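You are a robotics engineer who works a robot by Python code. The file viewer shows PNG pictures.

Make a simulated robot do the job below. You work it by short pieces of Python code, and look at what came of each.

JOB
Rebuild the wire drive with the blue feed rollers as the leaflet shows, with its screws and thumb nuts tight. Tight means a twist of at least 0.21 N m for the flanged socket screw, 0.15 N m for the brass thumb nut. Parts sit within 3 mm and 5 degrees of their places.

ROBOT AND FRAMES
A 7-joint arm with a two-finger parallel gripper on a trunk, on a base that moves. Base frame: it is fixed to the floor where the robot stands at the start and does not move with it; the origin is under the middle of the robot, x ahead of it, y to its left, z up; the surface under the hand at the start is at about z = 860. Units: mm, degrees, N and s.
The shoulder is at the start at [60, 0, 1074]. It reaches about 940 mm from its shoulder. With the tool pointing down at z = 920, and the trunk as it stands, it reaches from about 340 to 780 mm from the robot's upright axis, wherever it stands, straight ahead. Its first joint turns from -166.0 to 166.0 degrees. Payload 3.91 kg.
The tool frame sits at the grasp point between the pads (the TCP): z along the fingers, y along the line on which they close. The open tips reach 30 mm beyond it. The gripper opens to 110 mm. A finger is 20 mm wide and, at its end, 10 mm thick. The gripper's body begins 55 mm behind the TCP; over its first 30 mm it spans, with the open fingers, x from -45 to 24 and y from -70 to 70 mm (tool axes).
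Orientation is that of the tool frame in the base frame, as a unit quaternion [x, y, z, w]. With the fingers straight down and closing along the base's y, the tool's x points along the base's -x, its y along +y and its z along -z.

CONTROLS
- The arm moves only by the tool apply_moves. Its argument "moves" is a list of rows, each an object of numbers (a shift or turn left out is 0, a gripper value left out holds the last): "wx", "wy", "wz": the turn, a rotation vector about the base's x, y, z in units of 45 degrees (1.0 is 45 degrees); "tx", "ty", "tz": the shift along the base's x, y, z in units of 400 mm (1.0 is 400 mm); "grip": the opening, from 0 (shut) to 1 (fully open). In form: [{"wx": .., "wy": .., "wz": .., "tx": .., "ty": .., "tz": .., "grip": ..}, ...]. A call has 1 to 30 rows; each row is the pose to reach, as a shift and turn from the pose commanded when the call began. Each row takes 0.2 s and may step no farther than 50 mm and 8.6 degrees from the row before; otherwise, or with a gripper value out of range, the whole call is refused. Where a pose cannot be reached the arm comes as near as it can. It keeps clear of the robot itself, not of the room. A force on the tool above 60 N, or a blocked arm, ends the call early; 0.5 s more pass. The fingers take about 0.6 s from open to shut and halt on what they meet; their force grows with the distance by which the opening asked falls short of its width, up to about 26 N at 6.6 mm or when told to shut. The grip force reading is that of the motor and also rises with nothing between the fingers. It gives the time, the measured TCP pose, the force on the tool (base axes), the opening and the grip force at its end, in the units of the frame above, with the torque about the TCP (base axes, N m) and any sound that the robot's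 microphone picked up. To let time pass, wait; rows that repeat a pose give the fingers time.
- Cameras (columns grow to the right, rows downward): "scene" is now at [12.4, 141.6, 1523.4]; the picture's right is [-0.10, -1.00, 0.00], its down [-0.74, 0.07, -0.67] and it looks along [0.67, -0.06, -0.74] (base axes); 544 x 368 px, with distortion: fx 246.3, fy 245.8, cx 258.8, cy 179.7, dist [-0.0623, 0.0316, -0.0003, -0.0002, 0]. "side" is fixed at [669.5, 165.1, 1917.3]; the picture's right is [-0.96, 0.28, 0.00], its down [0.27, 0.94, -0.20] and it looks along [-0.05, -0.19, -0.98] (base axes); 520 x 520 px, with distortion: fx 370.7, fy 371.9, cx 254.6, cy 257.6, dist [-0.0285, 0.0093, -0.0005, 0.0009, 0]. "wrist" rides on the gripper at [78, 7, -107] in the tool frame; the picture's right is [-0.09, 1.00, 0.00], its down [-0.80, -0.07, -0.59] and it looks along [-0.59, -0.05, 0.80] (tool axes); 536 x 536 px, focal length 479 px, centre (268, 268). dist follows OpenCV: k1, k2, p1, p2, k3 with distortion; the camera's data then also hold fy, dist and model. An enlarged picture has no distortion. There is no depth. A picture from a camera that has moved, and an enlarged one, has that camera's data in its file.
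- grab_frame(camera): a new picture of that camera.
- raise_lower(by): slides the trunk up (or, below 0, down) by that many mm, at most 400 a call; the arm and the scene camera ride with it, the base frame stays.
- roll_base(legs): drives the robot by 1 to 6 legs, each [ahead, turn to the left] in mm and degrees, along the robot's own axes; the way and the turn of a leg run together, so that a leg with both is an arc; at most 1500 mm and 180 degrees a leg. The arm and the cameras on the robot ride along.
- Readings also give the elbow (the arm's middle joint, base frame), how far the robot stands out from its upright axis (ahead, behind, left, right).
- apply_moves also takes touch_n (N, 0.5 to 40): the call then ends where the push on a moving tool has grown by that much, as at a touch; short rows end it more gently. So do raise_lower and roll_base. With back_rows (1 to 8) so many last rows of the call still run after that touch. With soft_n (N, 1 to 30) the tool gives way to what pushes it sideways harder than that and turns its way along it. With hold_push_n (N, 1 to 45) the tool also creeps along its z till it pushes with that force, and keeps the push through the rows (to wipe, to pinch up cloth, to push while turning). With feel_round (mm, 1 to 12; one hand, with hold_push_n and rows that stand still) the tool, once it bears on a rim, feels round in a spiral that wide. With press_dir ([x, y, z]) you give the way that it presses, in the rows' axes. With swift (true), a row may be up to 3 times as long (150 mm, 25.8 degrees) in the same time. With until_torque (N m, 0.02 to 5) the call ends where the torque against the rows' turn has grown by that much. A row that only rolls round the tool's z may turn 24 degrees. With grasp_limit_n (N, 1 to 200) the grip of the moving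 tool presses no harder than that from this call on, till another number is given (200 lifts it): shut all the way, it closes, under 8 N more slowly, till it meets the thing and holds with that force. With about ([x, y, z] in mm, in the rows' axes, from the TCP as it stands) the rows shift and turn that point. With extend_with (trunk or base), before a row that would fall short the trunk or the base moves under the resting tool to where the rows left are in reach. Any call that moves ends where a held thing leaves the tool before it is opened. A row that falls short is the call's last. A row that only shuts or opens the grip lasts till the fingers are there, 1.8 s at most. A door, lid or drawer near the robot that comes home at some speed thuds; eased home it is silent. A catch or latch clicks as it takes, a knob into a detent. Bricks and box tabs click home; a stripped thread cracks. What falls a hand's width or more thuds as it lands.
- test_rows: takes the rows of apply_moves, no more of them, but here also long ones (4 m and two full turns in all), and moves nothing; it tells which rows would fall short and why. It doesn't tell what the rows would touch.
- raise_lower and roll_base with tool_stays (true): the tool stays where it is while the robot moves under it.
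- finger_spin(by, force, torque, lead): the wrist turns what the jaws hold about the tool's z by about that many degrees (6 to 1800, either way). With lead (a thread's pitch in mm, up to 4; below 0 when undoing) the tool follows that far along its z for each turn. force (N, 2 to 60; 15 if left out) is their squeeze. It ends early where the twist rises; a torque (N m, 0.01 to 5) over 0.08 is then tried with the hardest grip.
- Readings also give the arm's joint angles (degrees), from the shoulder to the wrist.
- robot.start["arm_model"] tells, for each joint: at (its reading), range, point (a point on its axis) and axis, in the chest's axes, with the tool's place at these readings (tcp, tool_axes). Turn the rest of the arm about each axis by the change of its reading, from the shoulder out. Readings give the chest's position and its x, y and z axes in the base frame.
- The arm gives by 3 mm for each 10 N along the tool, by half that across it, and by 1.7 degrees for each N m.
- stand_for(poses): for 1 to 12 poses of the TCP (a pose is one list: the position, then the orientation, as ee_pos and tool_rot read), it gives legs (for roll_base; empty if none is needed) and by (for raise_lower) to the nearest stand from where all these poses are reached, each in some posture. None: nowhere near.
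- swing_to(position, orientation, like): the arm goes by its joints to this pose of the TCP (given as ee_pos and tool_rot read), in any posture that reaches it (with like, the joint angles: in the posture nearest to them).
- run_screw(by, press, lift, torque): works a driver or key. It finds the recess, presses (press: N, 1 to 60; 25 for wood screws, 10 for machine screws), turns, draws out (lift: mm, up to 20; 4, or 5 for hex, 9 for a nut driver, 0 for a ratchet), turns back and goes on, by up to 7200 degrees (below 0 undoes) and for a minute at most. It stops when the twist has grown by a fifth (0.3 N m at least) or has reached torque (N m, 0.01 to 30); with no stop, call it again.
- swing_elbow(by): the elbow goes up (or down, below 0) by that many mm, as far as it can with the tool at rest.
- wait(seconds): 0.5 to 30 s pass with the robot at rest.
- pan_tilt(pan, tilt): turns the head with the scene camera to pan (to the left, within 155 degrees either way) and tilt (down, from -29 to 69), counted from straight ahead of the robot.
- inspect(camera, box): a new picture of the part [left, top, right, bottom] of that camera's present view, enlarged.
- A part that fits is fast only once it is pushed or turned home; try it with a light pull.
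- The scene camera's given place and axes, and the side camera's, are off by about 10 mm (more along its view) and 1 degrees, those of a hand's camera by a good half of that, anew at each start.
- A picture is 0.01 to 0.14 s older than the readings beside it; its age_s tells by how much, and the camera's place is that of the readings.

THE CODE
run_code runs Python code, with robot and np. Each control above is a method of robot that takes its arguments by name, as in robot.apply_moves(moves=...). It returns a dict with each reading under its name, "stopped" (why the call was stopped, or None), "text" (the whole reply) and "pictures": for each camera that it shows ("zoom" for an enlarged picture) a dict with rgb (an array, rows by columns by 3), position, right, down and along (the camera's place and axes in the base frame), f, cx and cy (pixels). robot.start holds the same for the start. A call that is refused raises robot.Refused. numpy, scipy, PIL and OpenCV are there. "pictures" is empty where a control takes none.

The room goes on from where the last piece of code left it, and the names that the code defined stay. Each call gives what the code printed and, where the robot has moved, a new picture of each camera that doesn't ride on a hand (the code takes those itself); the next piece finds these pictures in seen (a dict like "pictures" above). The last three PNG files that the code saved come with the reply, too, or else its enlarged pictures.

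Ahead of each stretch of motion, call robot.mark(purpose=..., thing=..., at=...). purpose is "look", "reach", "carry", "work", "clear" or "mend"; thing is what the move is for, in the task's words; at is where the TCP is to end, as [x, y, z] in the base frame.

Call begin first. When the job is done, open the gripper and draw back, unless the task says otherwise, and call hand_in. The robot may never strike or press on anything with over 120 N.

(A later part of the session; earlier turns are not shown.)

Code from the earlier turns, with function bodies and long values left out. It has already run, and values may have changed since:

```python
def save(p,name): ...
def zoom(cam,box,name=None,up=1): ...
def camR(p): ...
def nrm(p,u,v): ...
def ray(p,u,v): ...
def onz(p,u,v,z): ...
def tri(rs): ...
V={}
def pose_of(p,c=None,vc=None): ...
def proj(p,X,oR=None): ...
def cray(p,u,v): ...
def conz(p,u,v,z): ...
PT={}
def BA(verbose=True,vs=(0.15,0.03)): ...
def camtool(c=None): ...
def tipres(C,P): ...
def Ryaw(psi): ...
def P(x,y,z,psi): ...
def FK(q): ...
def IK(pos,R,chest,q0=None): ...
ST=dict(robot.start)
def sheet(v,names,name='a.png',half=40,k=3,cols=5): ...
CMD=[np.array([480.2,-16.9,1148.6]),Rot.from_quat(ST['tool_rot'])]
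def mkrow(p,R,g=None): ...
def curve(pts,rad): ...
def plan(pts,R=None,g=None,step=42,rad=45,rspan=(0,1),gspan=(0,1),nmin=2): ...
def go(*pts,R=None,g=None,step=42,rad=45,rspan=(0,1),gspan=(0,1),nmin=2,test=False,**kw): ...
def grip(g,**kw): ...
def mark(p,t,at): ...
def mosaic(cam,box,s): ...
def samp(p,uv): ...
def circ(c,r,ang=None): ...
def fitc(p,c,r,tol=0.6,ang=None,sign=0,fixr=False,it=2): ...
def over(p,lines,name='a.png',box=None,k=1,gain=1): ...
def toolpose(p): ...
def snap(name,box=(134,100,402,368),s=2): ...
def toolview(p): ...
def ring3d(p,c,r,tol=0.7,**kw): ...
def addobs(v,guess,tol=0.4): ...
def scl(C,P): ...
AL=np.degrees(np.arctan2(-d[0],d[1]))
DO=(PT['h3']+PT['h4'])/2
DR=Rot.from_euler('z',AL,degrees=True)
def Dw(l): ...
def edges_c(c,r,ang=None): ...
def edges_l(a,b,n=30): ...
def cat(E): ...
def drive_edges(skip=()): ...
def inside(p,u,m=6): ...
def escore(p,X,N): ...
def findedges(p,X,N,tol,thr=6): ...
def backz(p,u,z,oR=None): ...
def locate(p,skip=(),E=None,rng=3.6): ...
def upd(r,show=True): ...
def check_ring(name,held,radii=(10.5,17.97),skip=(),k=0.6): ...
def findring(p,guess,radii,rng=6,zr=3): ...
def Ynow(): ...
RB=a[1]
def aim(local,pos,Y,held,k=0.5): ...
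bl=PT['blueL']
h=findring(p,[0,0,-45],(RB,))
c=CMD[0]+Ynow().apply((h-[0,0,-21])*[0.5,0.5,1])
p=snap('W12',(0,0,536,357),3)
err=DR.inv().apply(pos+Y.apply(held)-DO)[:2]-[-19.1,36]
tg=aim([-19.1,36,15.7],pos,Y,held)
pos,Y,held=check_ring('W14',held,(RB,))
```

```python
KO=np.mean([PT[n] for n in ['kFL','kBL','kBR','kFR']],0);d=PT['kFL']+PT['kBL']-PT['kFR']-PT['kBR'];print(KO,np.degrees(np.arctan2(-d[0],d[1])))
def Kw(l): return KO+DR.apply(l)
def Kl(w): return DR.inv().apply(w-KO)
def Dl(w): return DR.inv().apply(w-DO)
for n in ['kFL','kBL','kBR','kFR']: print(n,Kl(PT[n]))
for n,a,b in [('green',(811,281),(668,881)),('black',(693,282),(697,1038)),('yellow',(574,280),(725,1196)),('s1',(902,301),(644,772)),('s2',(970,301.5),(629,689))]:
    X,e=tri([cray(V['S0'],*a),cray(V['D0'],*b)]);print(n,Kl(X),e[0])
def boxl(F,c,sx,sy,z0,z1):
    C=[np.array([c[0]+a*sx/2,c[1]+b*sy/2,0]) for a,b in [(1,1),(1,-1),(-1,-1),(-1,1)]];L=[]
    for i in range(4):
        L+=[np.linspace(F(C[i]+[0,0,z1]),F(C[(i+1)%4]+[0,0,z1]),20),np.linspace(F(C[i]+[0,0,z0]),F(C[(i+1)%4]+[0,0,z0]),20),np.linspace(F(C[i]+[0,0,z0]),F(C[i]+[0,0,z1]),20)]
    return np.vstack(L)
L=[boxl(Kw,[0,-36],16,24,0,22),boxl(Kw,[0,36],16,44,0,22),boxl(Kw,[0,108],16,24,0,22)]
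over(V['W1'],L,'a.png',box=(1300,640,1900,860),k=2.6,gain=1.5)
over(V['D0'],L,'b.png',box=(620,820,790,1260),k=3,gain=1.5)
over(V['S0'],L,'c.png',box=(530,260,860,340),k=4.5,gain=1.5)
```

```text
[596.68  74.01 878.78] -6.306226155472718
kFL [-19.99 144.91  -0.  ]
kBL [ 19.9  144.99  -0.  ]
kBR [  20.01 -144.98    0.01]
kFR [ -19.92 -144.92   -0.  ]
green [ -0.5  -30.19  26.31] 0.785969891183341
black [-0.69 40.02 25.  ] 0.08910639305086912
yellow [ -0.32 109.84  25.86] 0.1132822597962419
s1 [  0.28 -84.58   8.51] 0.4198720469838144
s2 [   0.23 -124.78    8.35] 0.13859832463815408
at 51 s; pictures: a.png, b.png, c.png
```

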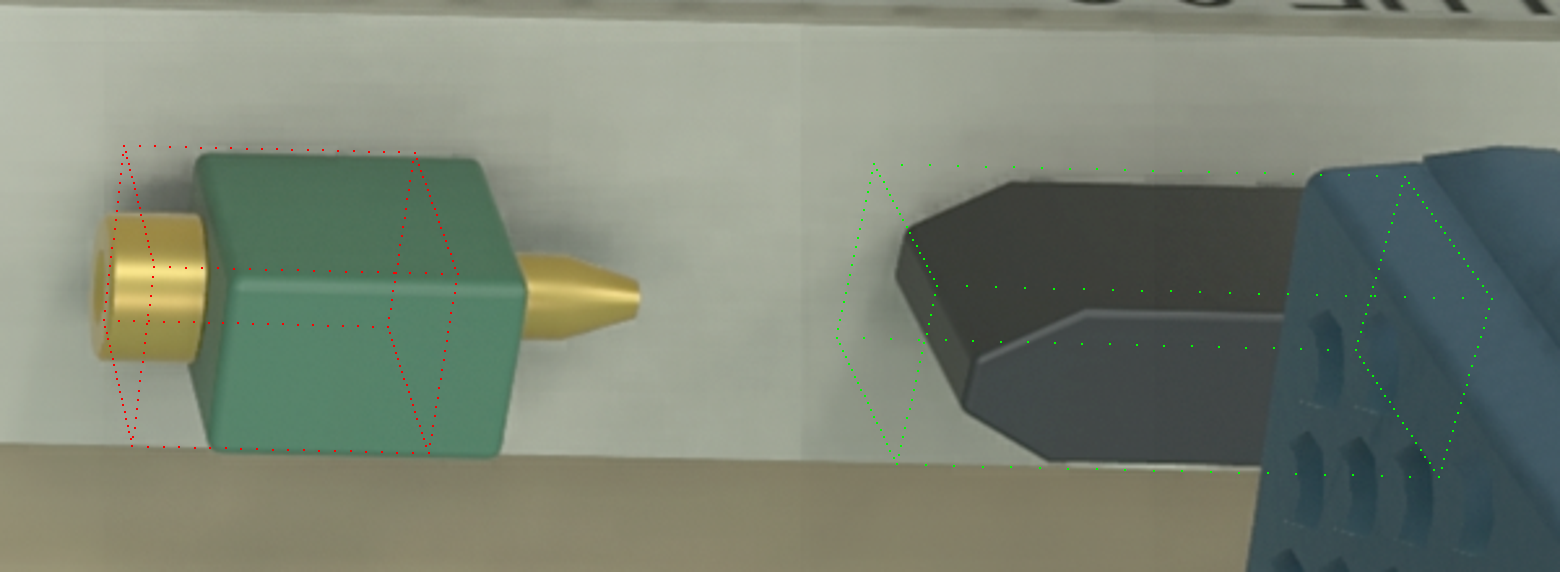

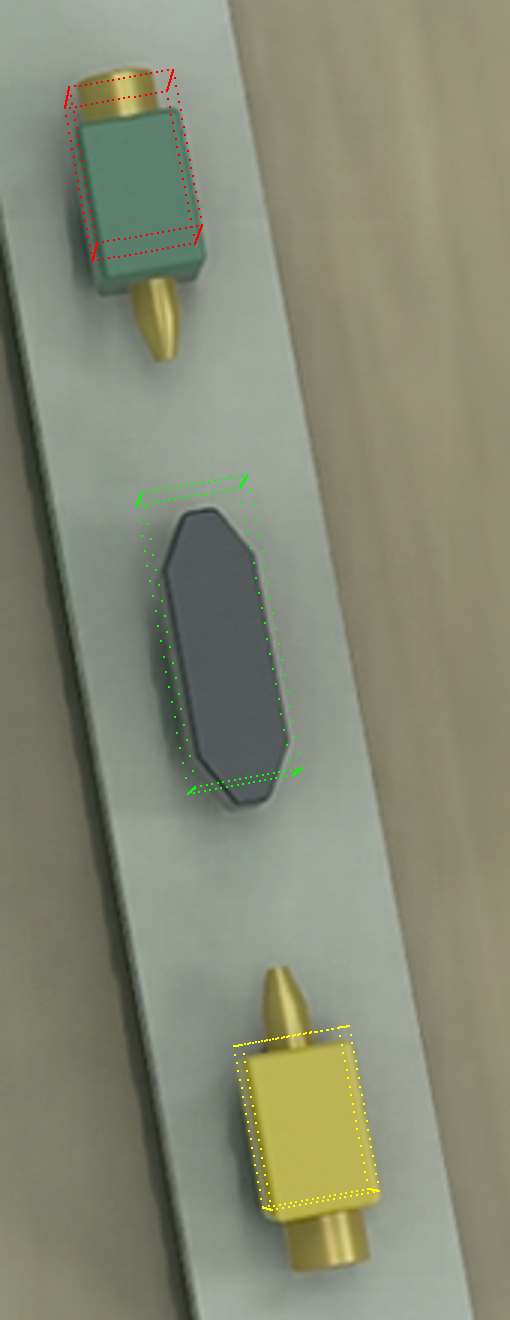

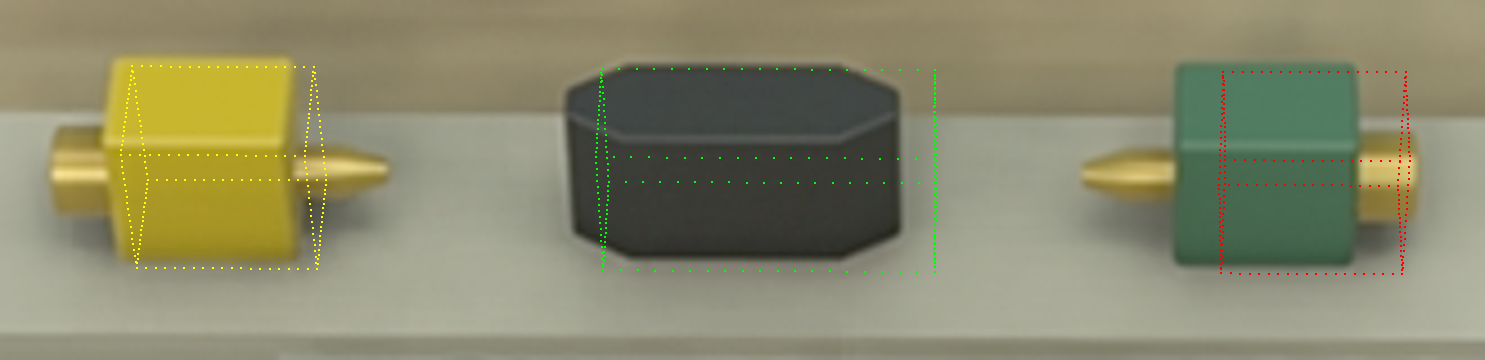

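```python
c=CMD[0].copy();t=Kw([0,-30,40])
mark('clear','second blue feed roller',[c[0],c[1],1010]);grip(50)
mark('reach','green guide',t)
go([c[0],c[1],1020],t+[0,0,85],t+[0,0,22],rad=40,R=AL-90,g=30,rspan=(0.08,0.92),gspan=(0.15,0.7))
p=snap('GG',(0,0,536,357),3)
def holder_edges():
    C=[[20,145,0],[20,-145,0],[-20,-145,0],[-20,145,0]]
    return cat([edges_l(Kw(C[i]),Kw(C[(i+1)%4]),[120,20][i%2]) for i in range(4)])
T=toolview(p);I_=lambda l:np.array(l,float)
over(T,[boxl(I_,[0,0],24,16,-62,-38)],'a.png')
```

```text
t 52.4 pos [464.9, -164.9, 966.7] ypr [-6.07  0.12 -0.11] F [-0.5, 0.1, 0.0] T [0.03, 0.01, -0.02] w 50.3 gf 0.0 | stop None {'mean force': [0.12, -0.03, 0.1]}
t 56.0 pos [593.0, 46.1, 939.8] ypr [-96.32   0.09  -0.08] F [0.5, 0.7, -0.5] T [0.0, -0.01, -0.03] w 30.0 gf 0.1 | stop None {}
at 56 s; pictures: scene, side, a.png
```

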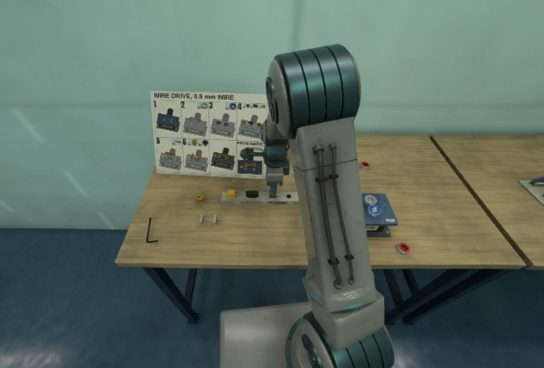

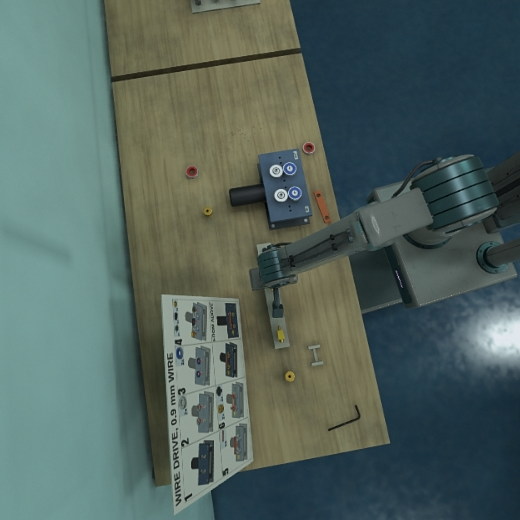

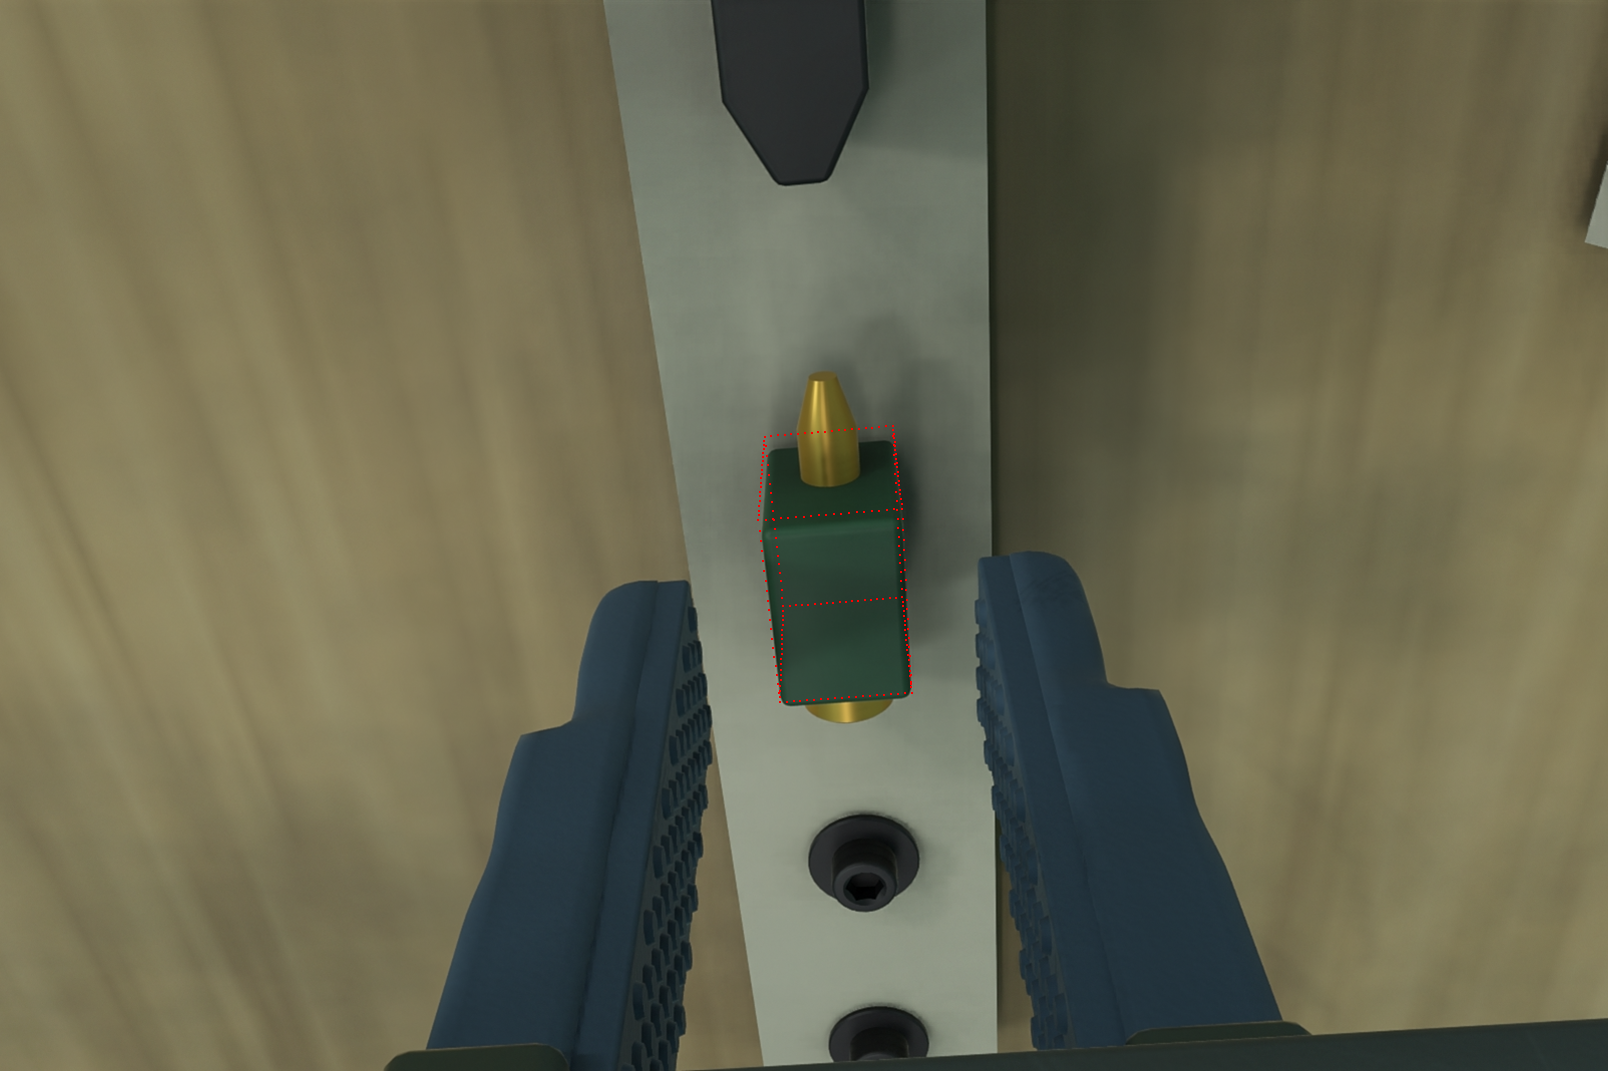

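```python
c=t+Ynow().apply([0.4,0,0]);go(c,step=15);grip(0)
p=snap('GG2',(190,105,368,283),3);T=toolview(p);over(T,[boxl(I_,[0,0],24,16,-40,-16)],'b.png',k=2,gain=1.4)
assert 12<ST['width']<18
tg=Dw([0,-72,40]);mark('carry','green guide',tg)
r=go(c+[0,0,14],step=8,touch_n=12)
assert not r['stopped']
go([c[0],c[1],1025],tg+[0,0,60],tg+[0,0,18],rad=45)
p=snap('W15',(0,0,536,357),3);pos,Y=locate(p);print(Dl(pos))
T=toolview(p);over(T,[boxl(I_,[0,0],24,16,-40,-16)],'a.png',gain=1.2)
zoom('scene',[350,180,410,222],'c.png',1.5);
```

```text
t 56.7 pos [591.9, 44.8, 919.0] ypr [-96.16   0.    -0.  ] F [0.0, -0.6, -0.5] T [0.0, 0.02, -0.02] w 30.0 gf 0.0 | stop None {}
t 57.3 pos [591.8, 44.9, 919.0] ypr [-96.16   0.    -0.  ] F [0.3, 0.2, -0.3] T [-0.03, 0.01, -0.01] w 14.9 gf 26.0 | stop None {'mean force': [0.04, 0.15, -0.01]}
t 58.3 pos [591.2, 46.5, 931.9] ypr [-96.16   0.    -0.  ] F [-0.3, -0.2, -0.8] T [-0.04, -0.02, 0.03] w 14.9 gf 26.1 | stop None {}
t 61.6 pos [471.5, -273.8, 988.5] ypr [-96.16   0.    -0.  ] F [0.2, 0.6, -0.6] T [0.0, -0.02, -0.01] w 14.9 gf 26.3 | stop None {}
locate vc [ 1.95  1.99 -0.52 -0.21 -0.    0.03] inl 145 / 289 tool [ 473.16 -274.07  989.14] [-96.17   0.09  -0.4 ] cmd [ 472.77 -276.43  988.3 ]
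[  0.13 -69.61  58.85]
at 62 s; pictures: scene, side, b.png, a.png, c.png
```

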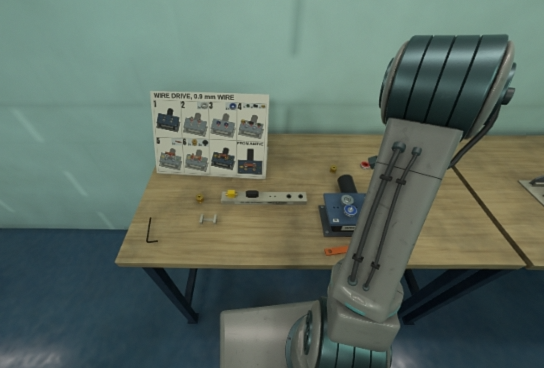

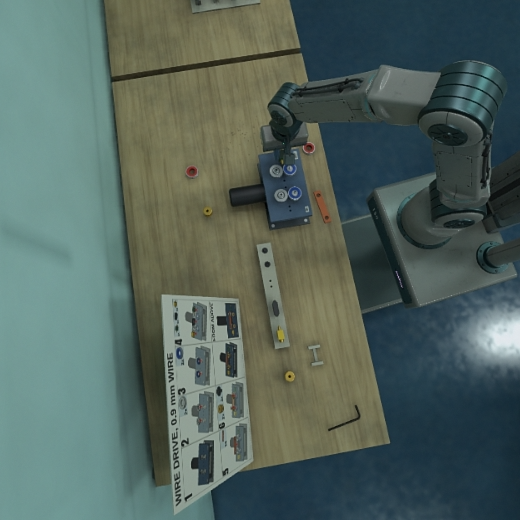

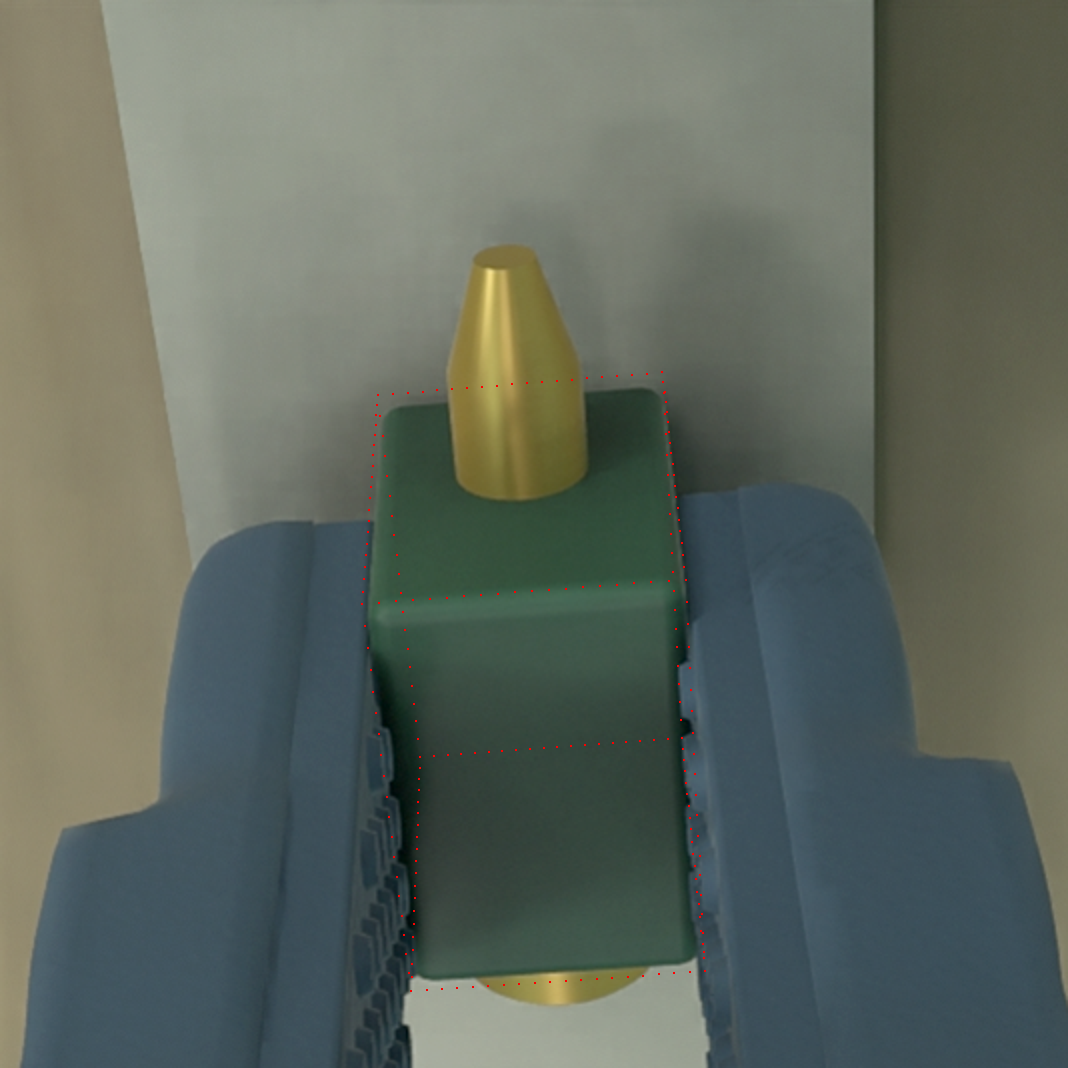

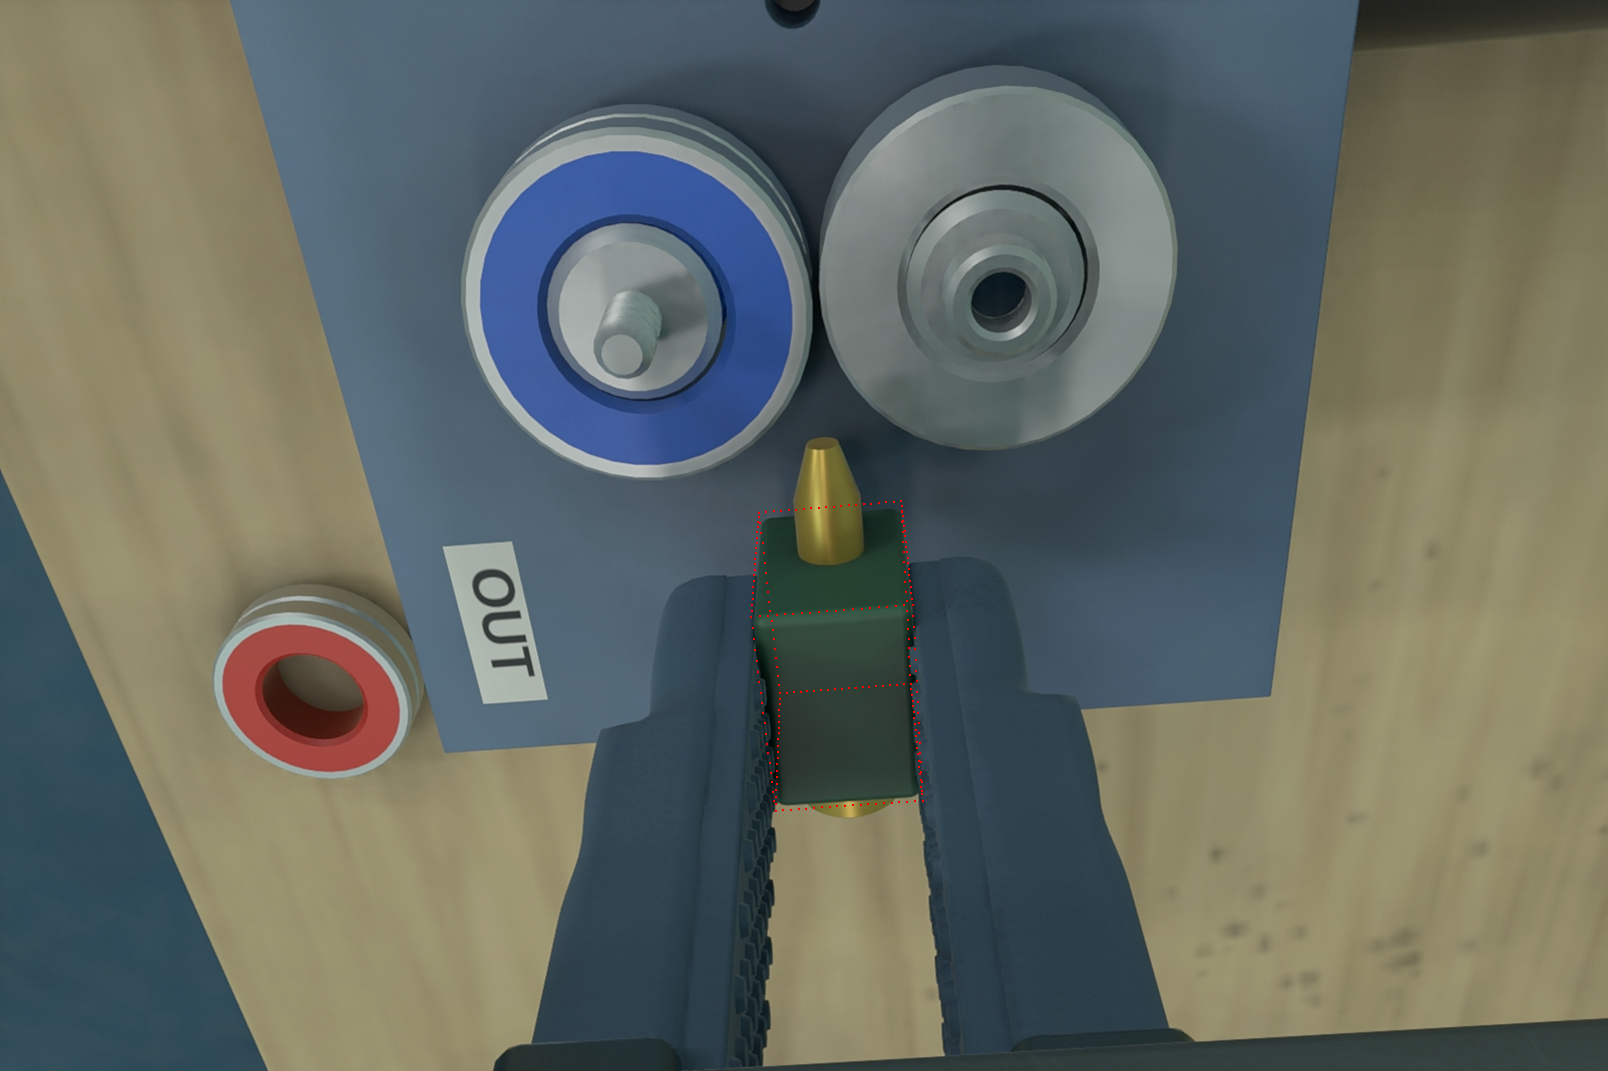

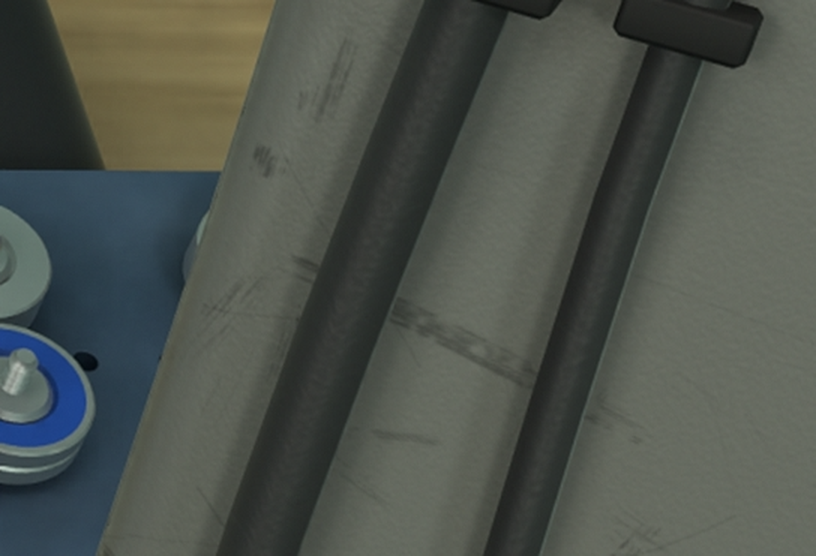

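```python
def check(name,held,lines=(),k=0.6,skip=()):
    p=snap(name,(0,0,536,357),3);pos,Y=locate(p,skip);print('in drive',Dl(pos+Y.apply(held)));over(toolview(p),list(lines),k=k,gain=1.2);return pos,Y
held=np.array([0.1,0,-40]);BX=[boxl(I_,[0,0],24,16,-40,-16)]
go(aim([0,-72,10.5],pos,Y,held),step=6)
pos,Y=check('W16',held,BX)
assert np.linalg.norm(Dl(pos+Y.apply(held))[:2]-[0,-72])<1.3
tg=aim([0,-72,0],pos,Y,held)
go([tg[0],tg[1],pos[2]-1],tg+[0,0,-2],step=3,rad=1,touch_n=8)
pos,Y=check('W17',held,BX)
```

```text
t 62.4 pos [471.9, -276.5, 980.2] ypr [-96.32   0.    -0.  ] F [-0.1, 0.2, 0.1] T [-0.01, 0.03, 0.02] w 14.9 gf 25.7 | stop None {}
locate vc [ 1.96  1.76 -0.11 -0.24  0.03 -0.  ] inl 136 / 285 tool [ 473.41 -276.04  981.33] [-96.25   0.12  -0.37] cmd [ 472.85 -276.05  980.8 ]
in drive [  0.53 -71.91  11.04]
t 64.6 pos [470.9, -274.8, 970.3] ypr [-96.16   0.    -0.  ] F [-0.2, -0.3, -0.1] T [-0.07, -0.01, 0.02] w 14.9 gf 25.9 | stop stopped in row 8: the force on the tool changed by as much as was asked; the commanded pose now lies on the row's line, as far along as the tool got {'heard': 'snap'}
locate vc [ 0.59  0.71 -0.74 -0.26 -0.04 -0.03] inl 150 / 294 tool [ 472.99 -275.3   971.57] [-96.19   0.08  -0.42] cmd [ 470.9 -274.8  970.3]
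in drive [  0.06 -71.25   1.27]
at 65 s; pictures: scene, side, a.png
```

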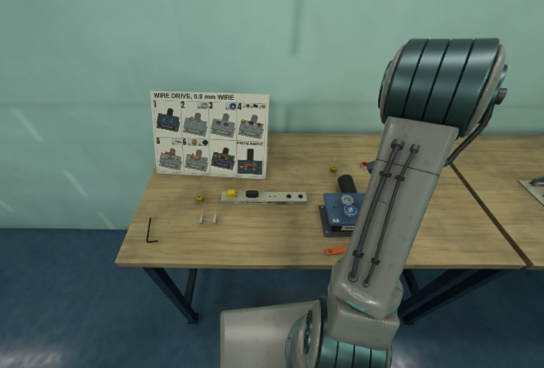

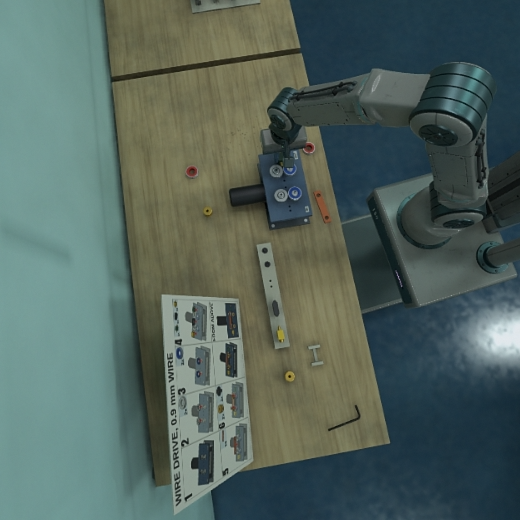

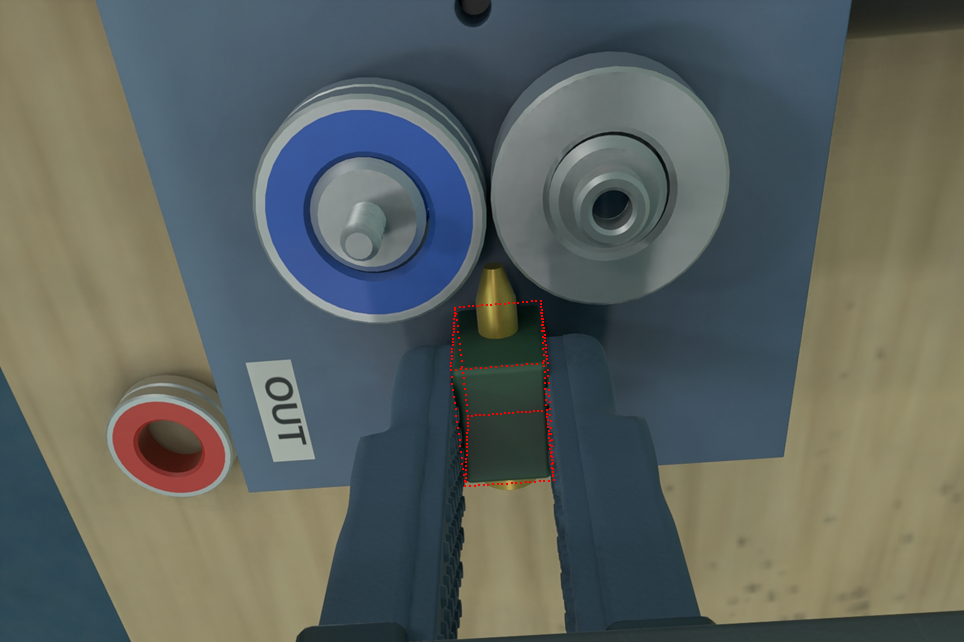

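```python
CMD[0]=pos.copy();c=pos.copy()
mark('work','green guide',c)
go(c+[0,0,-3.5],step=2)
pos,Y=check('W18',held,BX)
go(c+[0,0,1.2],step=3)
pos,Y=check('W19',held,BX)
```

```text
t 65.0 pos [470.8, -274.8, 970.3] ypr [-96.16   0.09  -0.24] F [-0.9, 0.6, 6.7] T [0.04, 0.03, 0.0] w 14.9 gf 25.6 | stop None {}
locate vc [ 0.65  0.77 -0.78 -0.26 -0.03 -0.04] inl 149 / 294 tool [ 472.95 -275.28  971.54] [-96.19   0.03  -0.44] cmd [ 472.99 -275.3   968.07]
in drive [  0.06 -71.26   1.25]
t 65.6 pos [470.9, -274.8, 970.3] ypr [-96.32   0.17  -0.15] F [0.8, -1.9, -1.6] T [-0.04, -0.02, 0.01] w 14.9 gf 26.1 | stop None {}
locate vc [ 0.58  0.75 -0.72 -0.25 -0.03 -0.02] inl 151 / 294 tool [ 472.98 -275.26  971.56] [-96.2    0.07  -0.47] cmd [ 472.99 -275.3   972.77]
in drive [  0.06 -71.25   1.26]
at 66 s; pictures: scene, side, a.png
```

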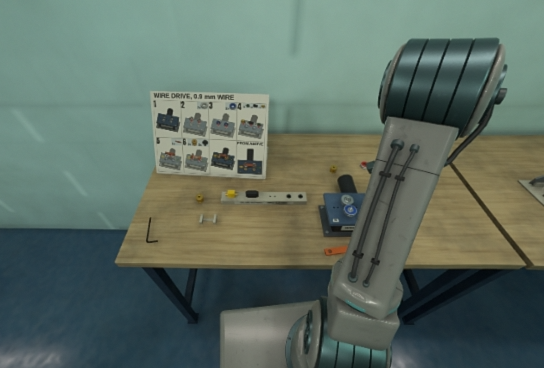

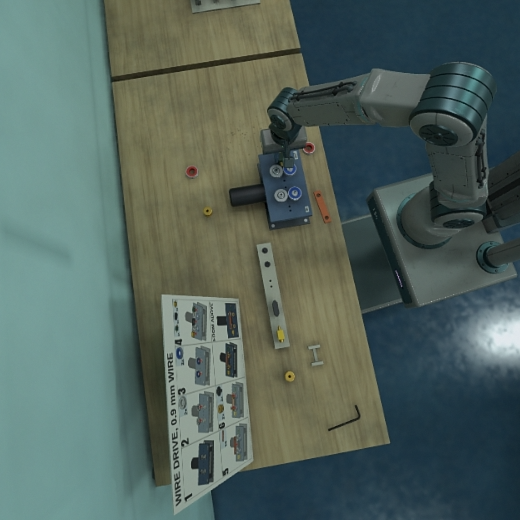

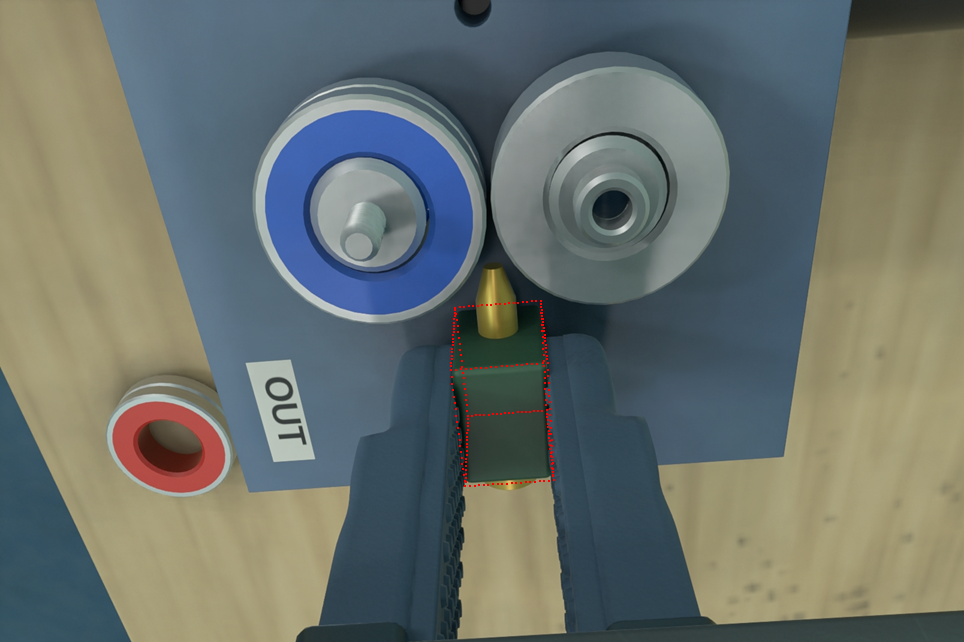

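```python
c=CMD[0].copy();t=Kw([0,40,40])
mark('clear','green guide',[c[0],c[1],1010]);grip(28)
p=snap('W20',(0,0,536,357),3);locate(p);over(p,[boxl(Dw,[0,-72],16,24,0,24)],'b.png',box=(650,400,1050,850),k=2,gain=1.5)
mark('reach','black guide',t)
go([c[0],c[1],1025],t+[0,0,85],t+[0,0,22],rad=40)
p=snap('GB',(134,50,402,318),2);T=toolview(p)
def poly(C,z,n=15): return np.vstack([np.linspace(list(C[i])+[z],list(C[(i+1)%len(C)])+[z],n) for i in range(len(C))])
OCT=np.array([(22,3),(14,7),(-14,7),(-22,3),(-22,-3),(-14,-7),(14,-7),(22,-3)],float)
over(T,[poly(OCT,-38),poly(OCT,-62)],'a.png',k=2,gain=1.4)
```

```text
t 66.2 pos [472.1, -274.8, 972.0] ypr [-96.32   0.17  -0.15] F [0.0, -0.1, -0.1] T [-0.03, -0.01, 0.01] w 27.8 gf 0.1 | stop None {'mean force': [-0.22, -1.14, -0.68]}
locate vc [ 1.37  1.69 -1.18 -0.32  0.03  0.05] inl 156 / 296 tool [ 473.2  -274.73  972.6 ] [-96.2    0.06  -0.48] cmd [ 472.99 -275.3   972.77]
t 69.6 pos [600.8, 116.7, 939.1] ypr [-96.32  -0.17   0.15] F [0.3, -0.4, 0.2] T [0.0, -0.01, -0.02] w 27.8 gf 0.0 | stop None {}
at 70 s; pictures: scene, side, b.png, a.png
```

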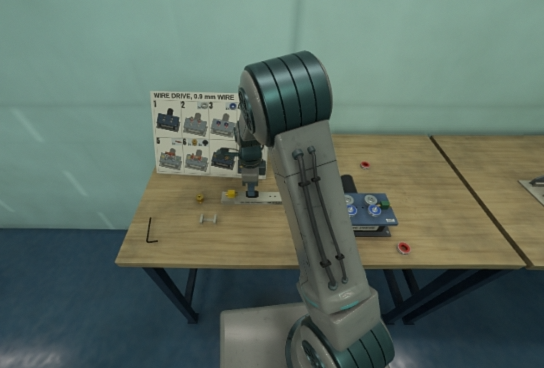

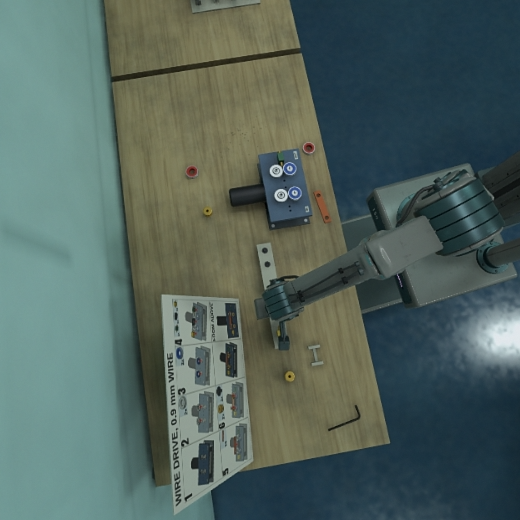

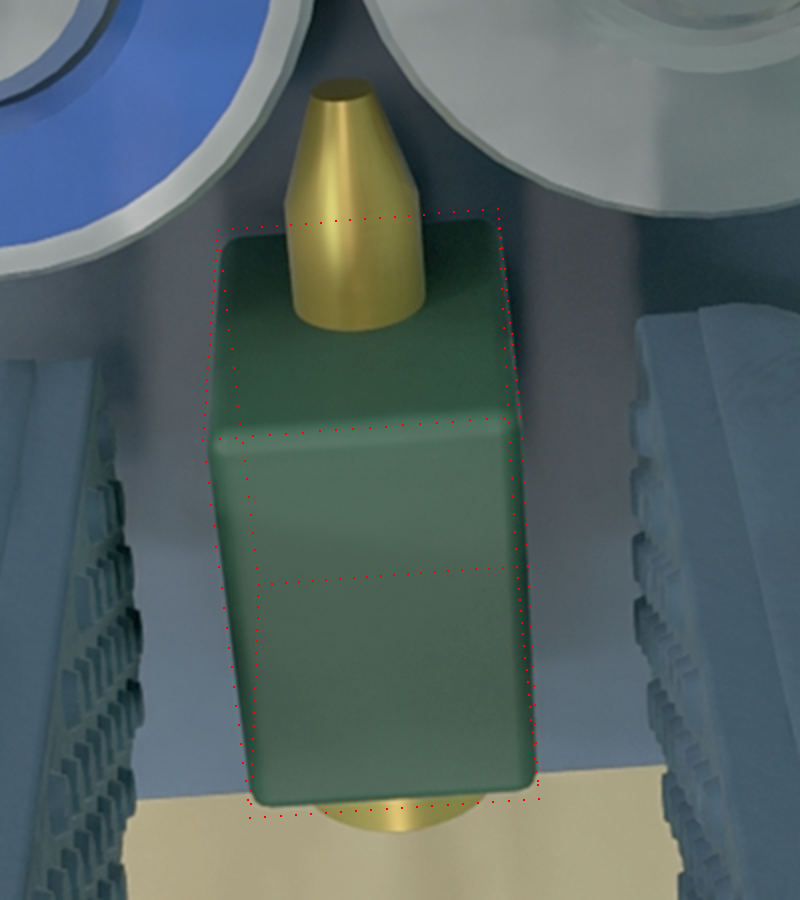

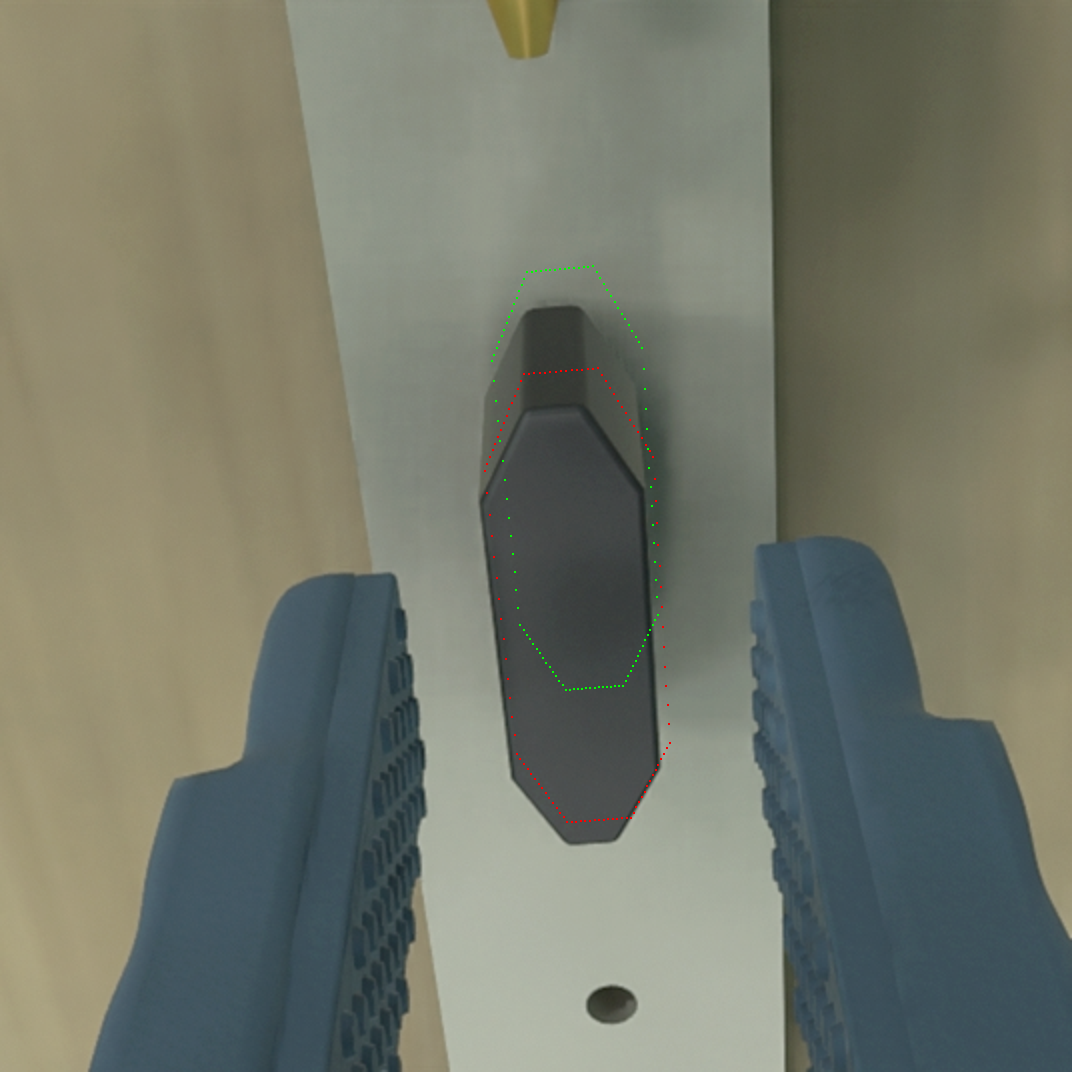

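```python
c=t+Ynow().apply([2.3,-0.3,0]);go(c,step=15);grip(0)
p=snap('GB2',(134,50,402,318),2);T=toolview(p)
def holderz(T,xs=(-40,-22)):
    out=[]
    for s in (-1,1):
        X,N=edges_l([xs[0],20*s,-41],[xs[1],20*s,-41],30);u,ok=findedges(T,X,N,1.5);Q=backz(T,u[ok],X[ok,2]);X=Q;N=N[ok]
        u,ok=findedges(T,X,N,0.3);out.append(np.median(backz(T,u[ok],X[ok,2])[:,1]))
    o=pose_of(T)[0];wd=out[1]-out[0];return o[2]+(-41-o[2])*39.95/wd,out
print('green',holderz(toolview(V['GG2']),(-35,-22)));zb=holderz(T);print('black',zb);zb=zb[0]
OCT=np.array([(21.7,2.6),(14,7),(-14,7),(-21.7,2.6),(-21.7,-2.6),(-14,-7),(14,-7),(21.7,-2.6)],float)
over(T,[poly(OCT,zb+24),poly(OCT,zb)],'a.png',k=2,gain=1.4)
```

```text
t 70.4 pos [599.9, 111.9, 917.9] ypr [-96.32  -0.17   0.15] F [-0.2, 0.3, -0.5] T [-0.02, 0.01, -0.01] w 27.8 gf 0.1 | stop None {}
t 71.0 pos [600.1, 112.4, 917.1] ypr [-96.32  -0.17   0.15] F [-0.5, 0.2, 0.0] T [-0.02, 0.0, 0.03] w 12.7 gf 25.8 | stop None {'mean force': [-0.01, -0.06, 0.23]}
green (np.float64(-40.69943966582679), [np.float64(-20.089999999999968), np.float64(19.940000000000058)])
black (np.float64(-40.08331247874341), [np.float64(-19.939999999999962), np.float64(20.25500000000005)])
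at 71 s; pictures: scene, side, a.png
```

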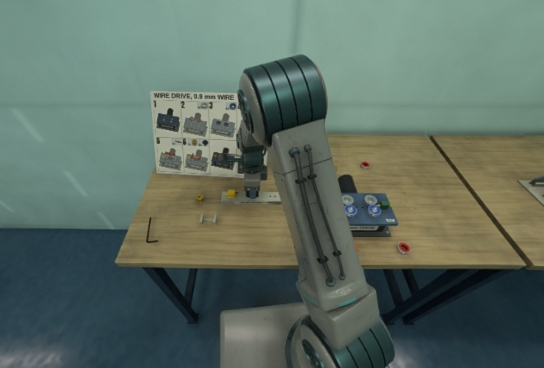

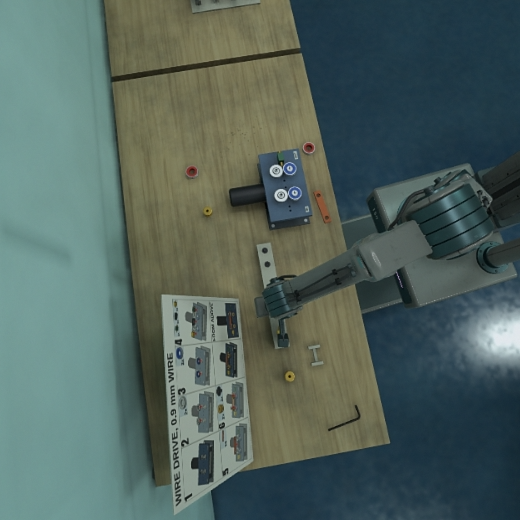

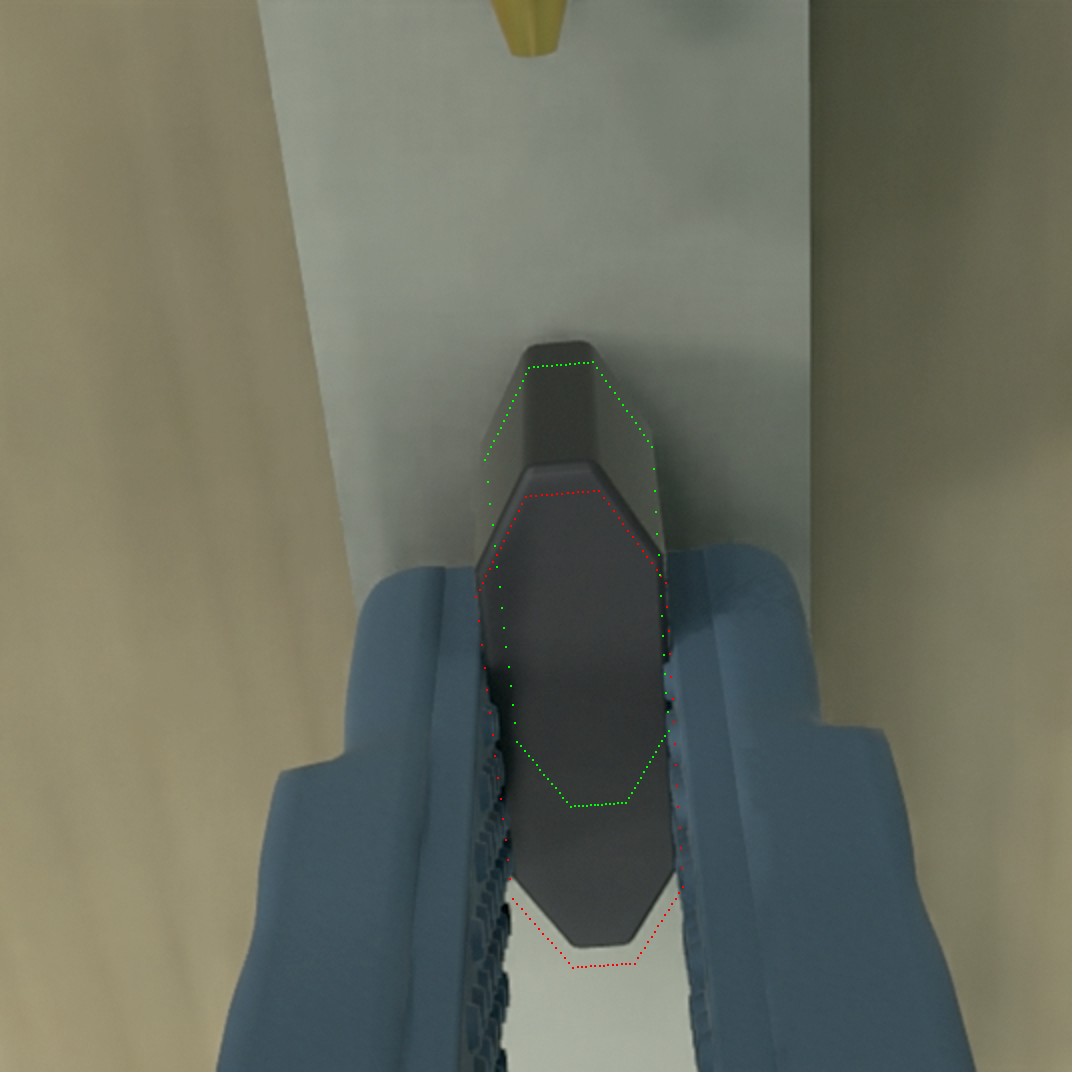

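```python
zb-=0.4
f_=conz(T,560/2-.25,342/2-.25,zb);b_=conz(T,603/2-.25,946.5/2-.25,zb+24);print(f_,b_)
held=np.array([(f_[0]+b_[0])/2,0,zb]);BX=[poly(OCT+held[:2],zb+24),poly(OCT+held[:2],zb)]
tg=Dw([0,0,0])-Ynow().apply(held);mark('carry','black guide',tg)
r=go(c+[0,0,14],step=8,touch_n=12)
assert not r['stopped']
go([c[0],c[1],1025],tg+[0,0,62],tg+[0,0,19],rad=42)
pos,Y=check('W21',held,BX,k=0.8)
```

```text
[-23.43   0.09 -40.48] [ 20.01   0.08 -16.48]
t 72.1 pos [599.2, 111.6, 930.7] ypr [-96.32  -0.17   0.15] F [0.5, 0.1, -0.5] T [0.03, 0.0, 0.02] w 12.7 gf 26.2 | stop None {}
t 75.3 pos [477.6, -207.1, 988.7] ypr [-96.32  -0.17   0.15] F [0.3, -0.1, -0.8] T [0.02, -0.02, 0.0] w 12.7 gf 26.1 | stop None {}
locate vc [ 1.73  1.15  1.19 -0.07 -0.06  0.14] inl 149 / 469 tool [ 480.09 -206.15  990.05] [-96.24  -0.2   -0.  ] cmd [ 480.52 -206.56  989.78]
in drive [-0.34  0.38 19.27]
at 75 s; pictures: scene, side, a.png
```

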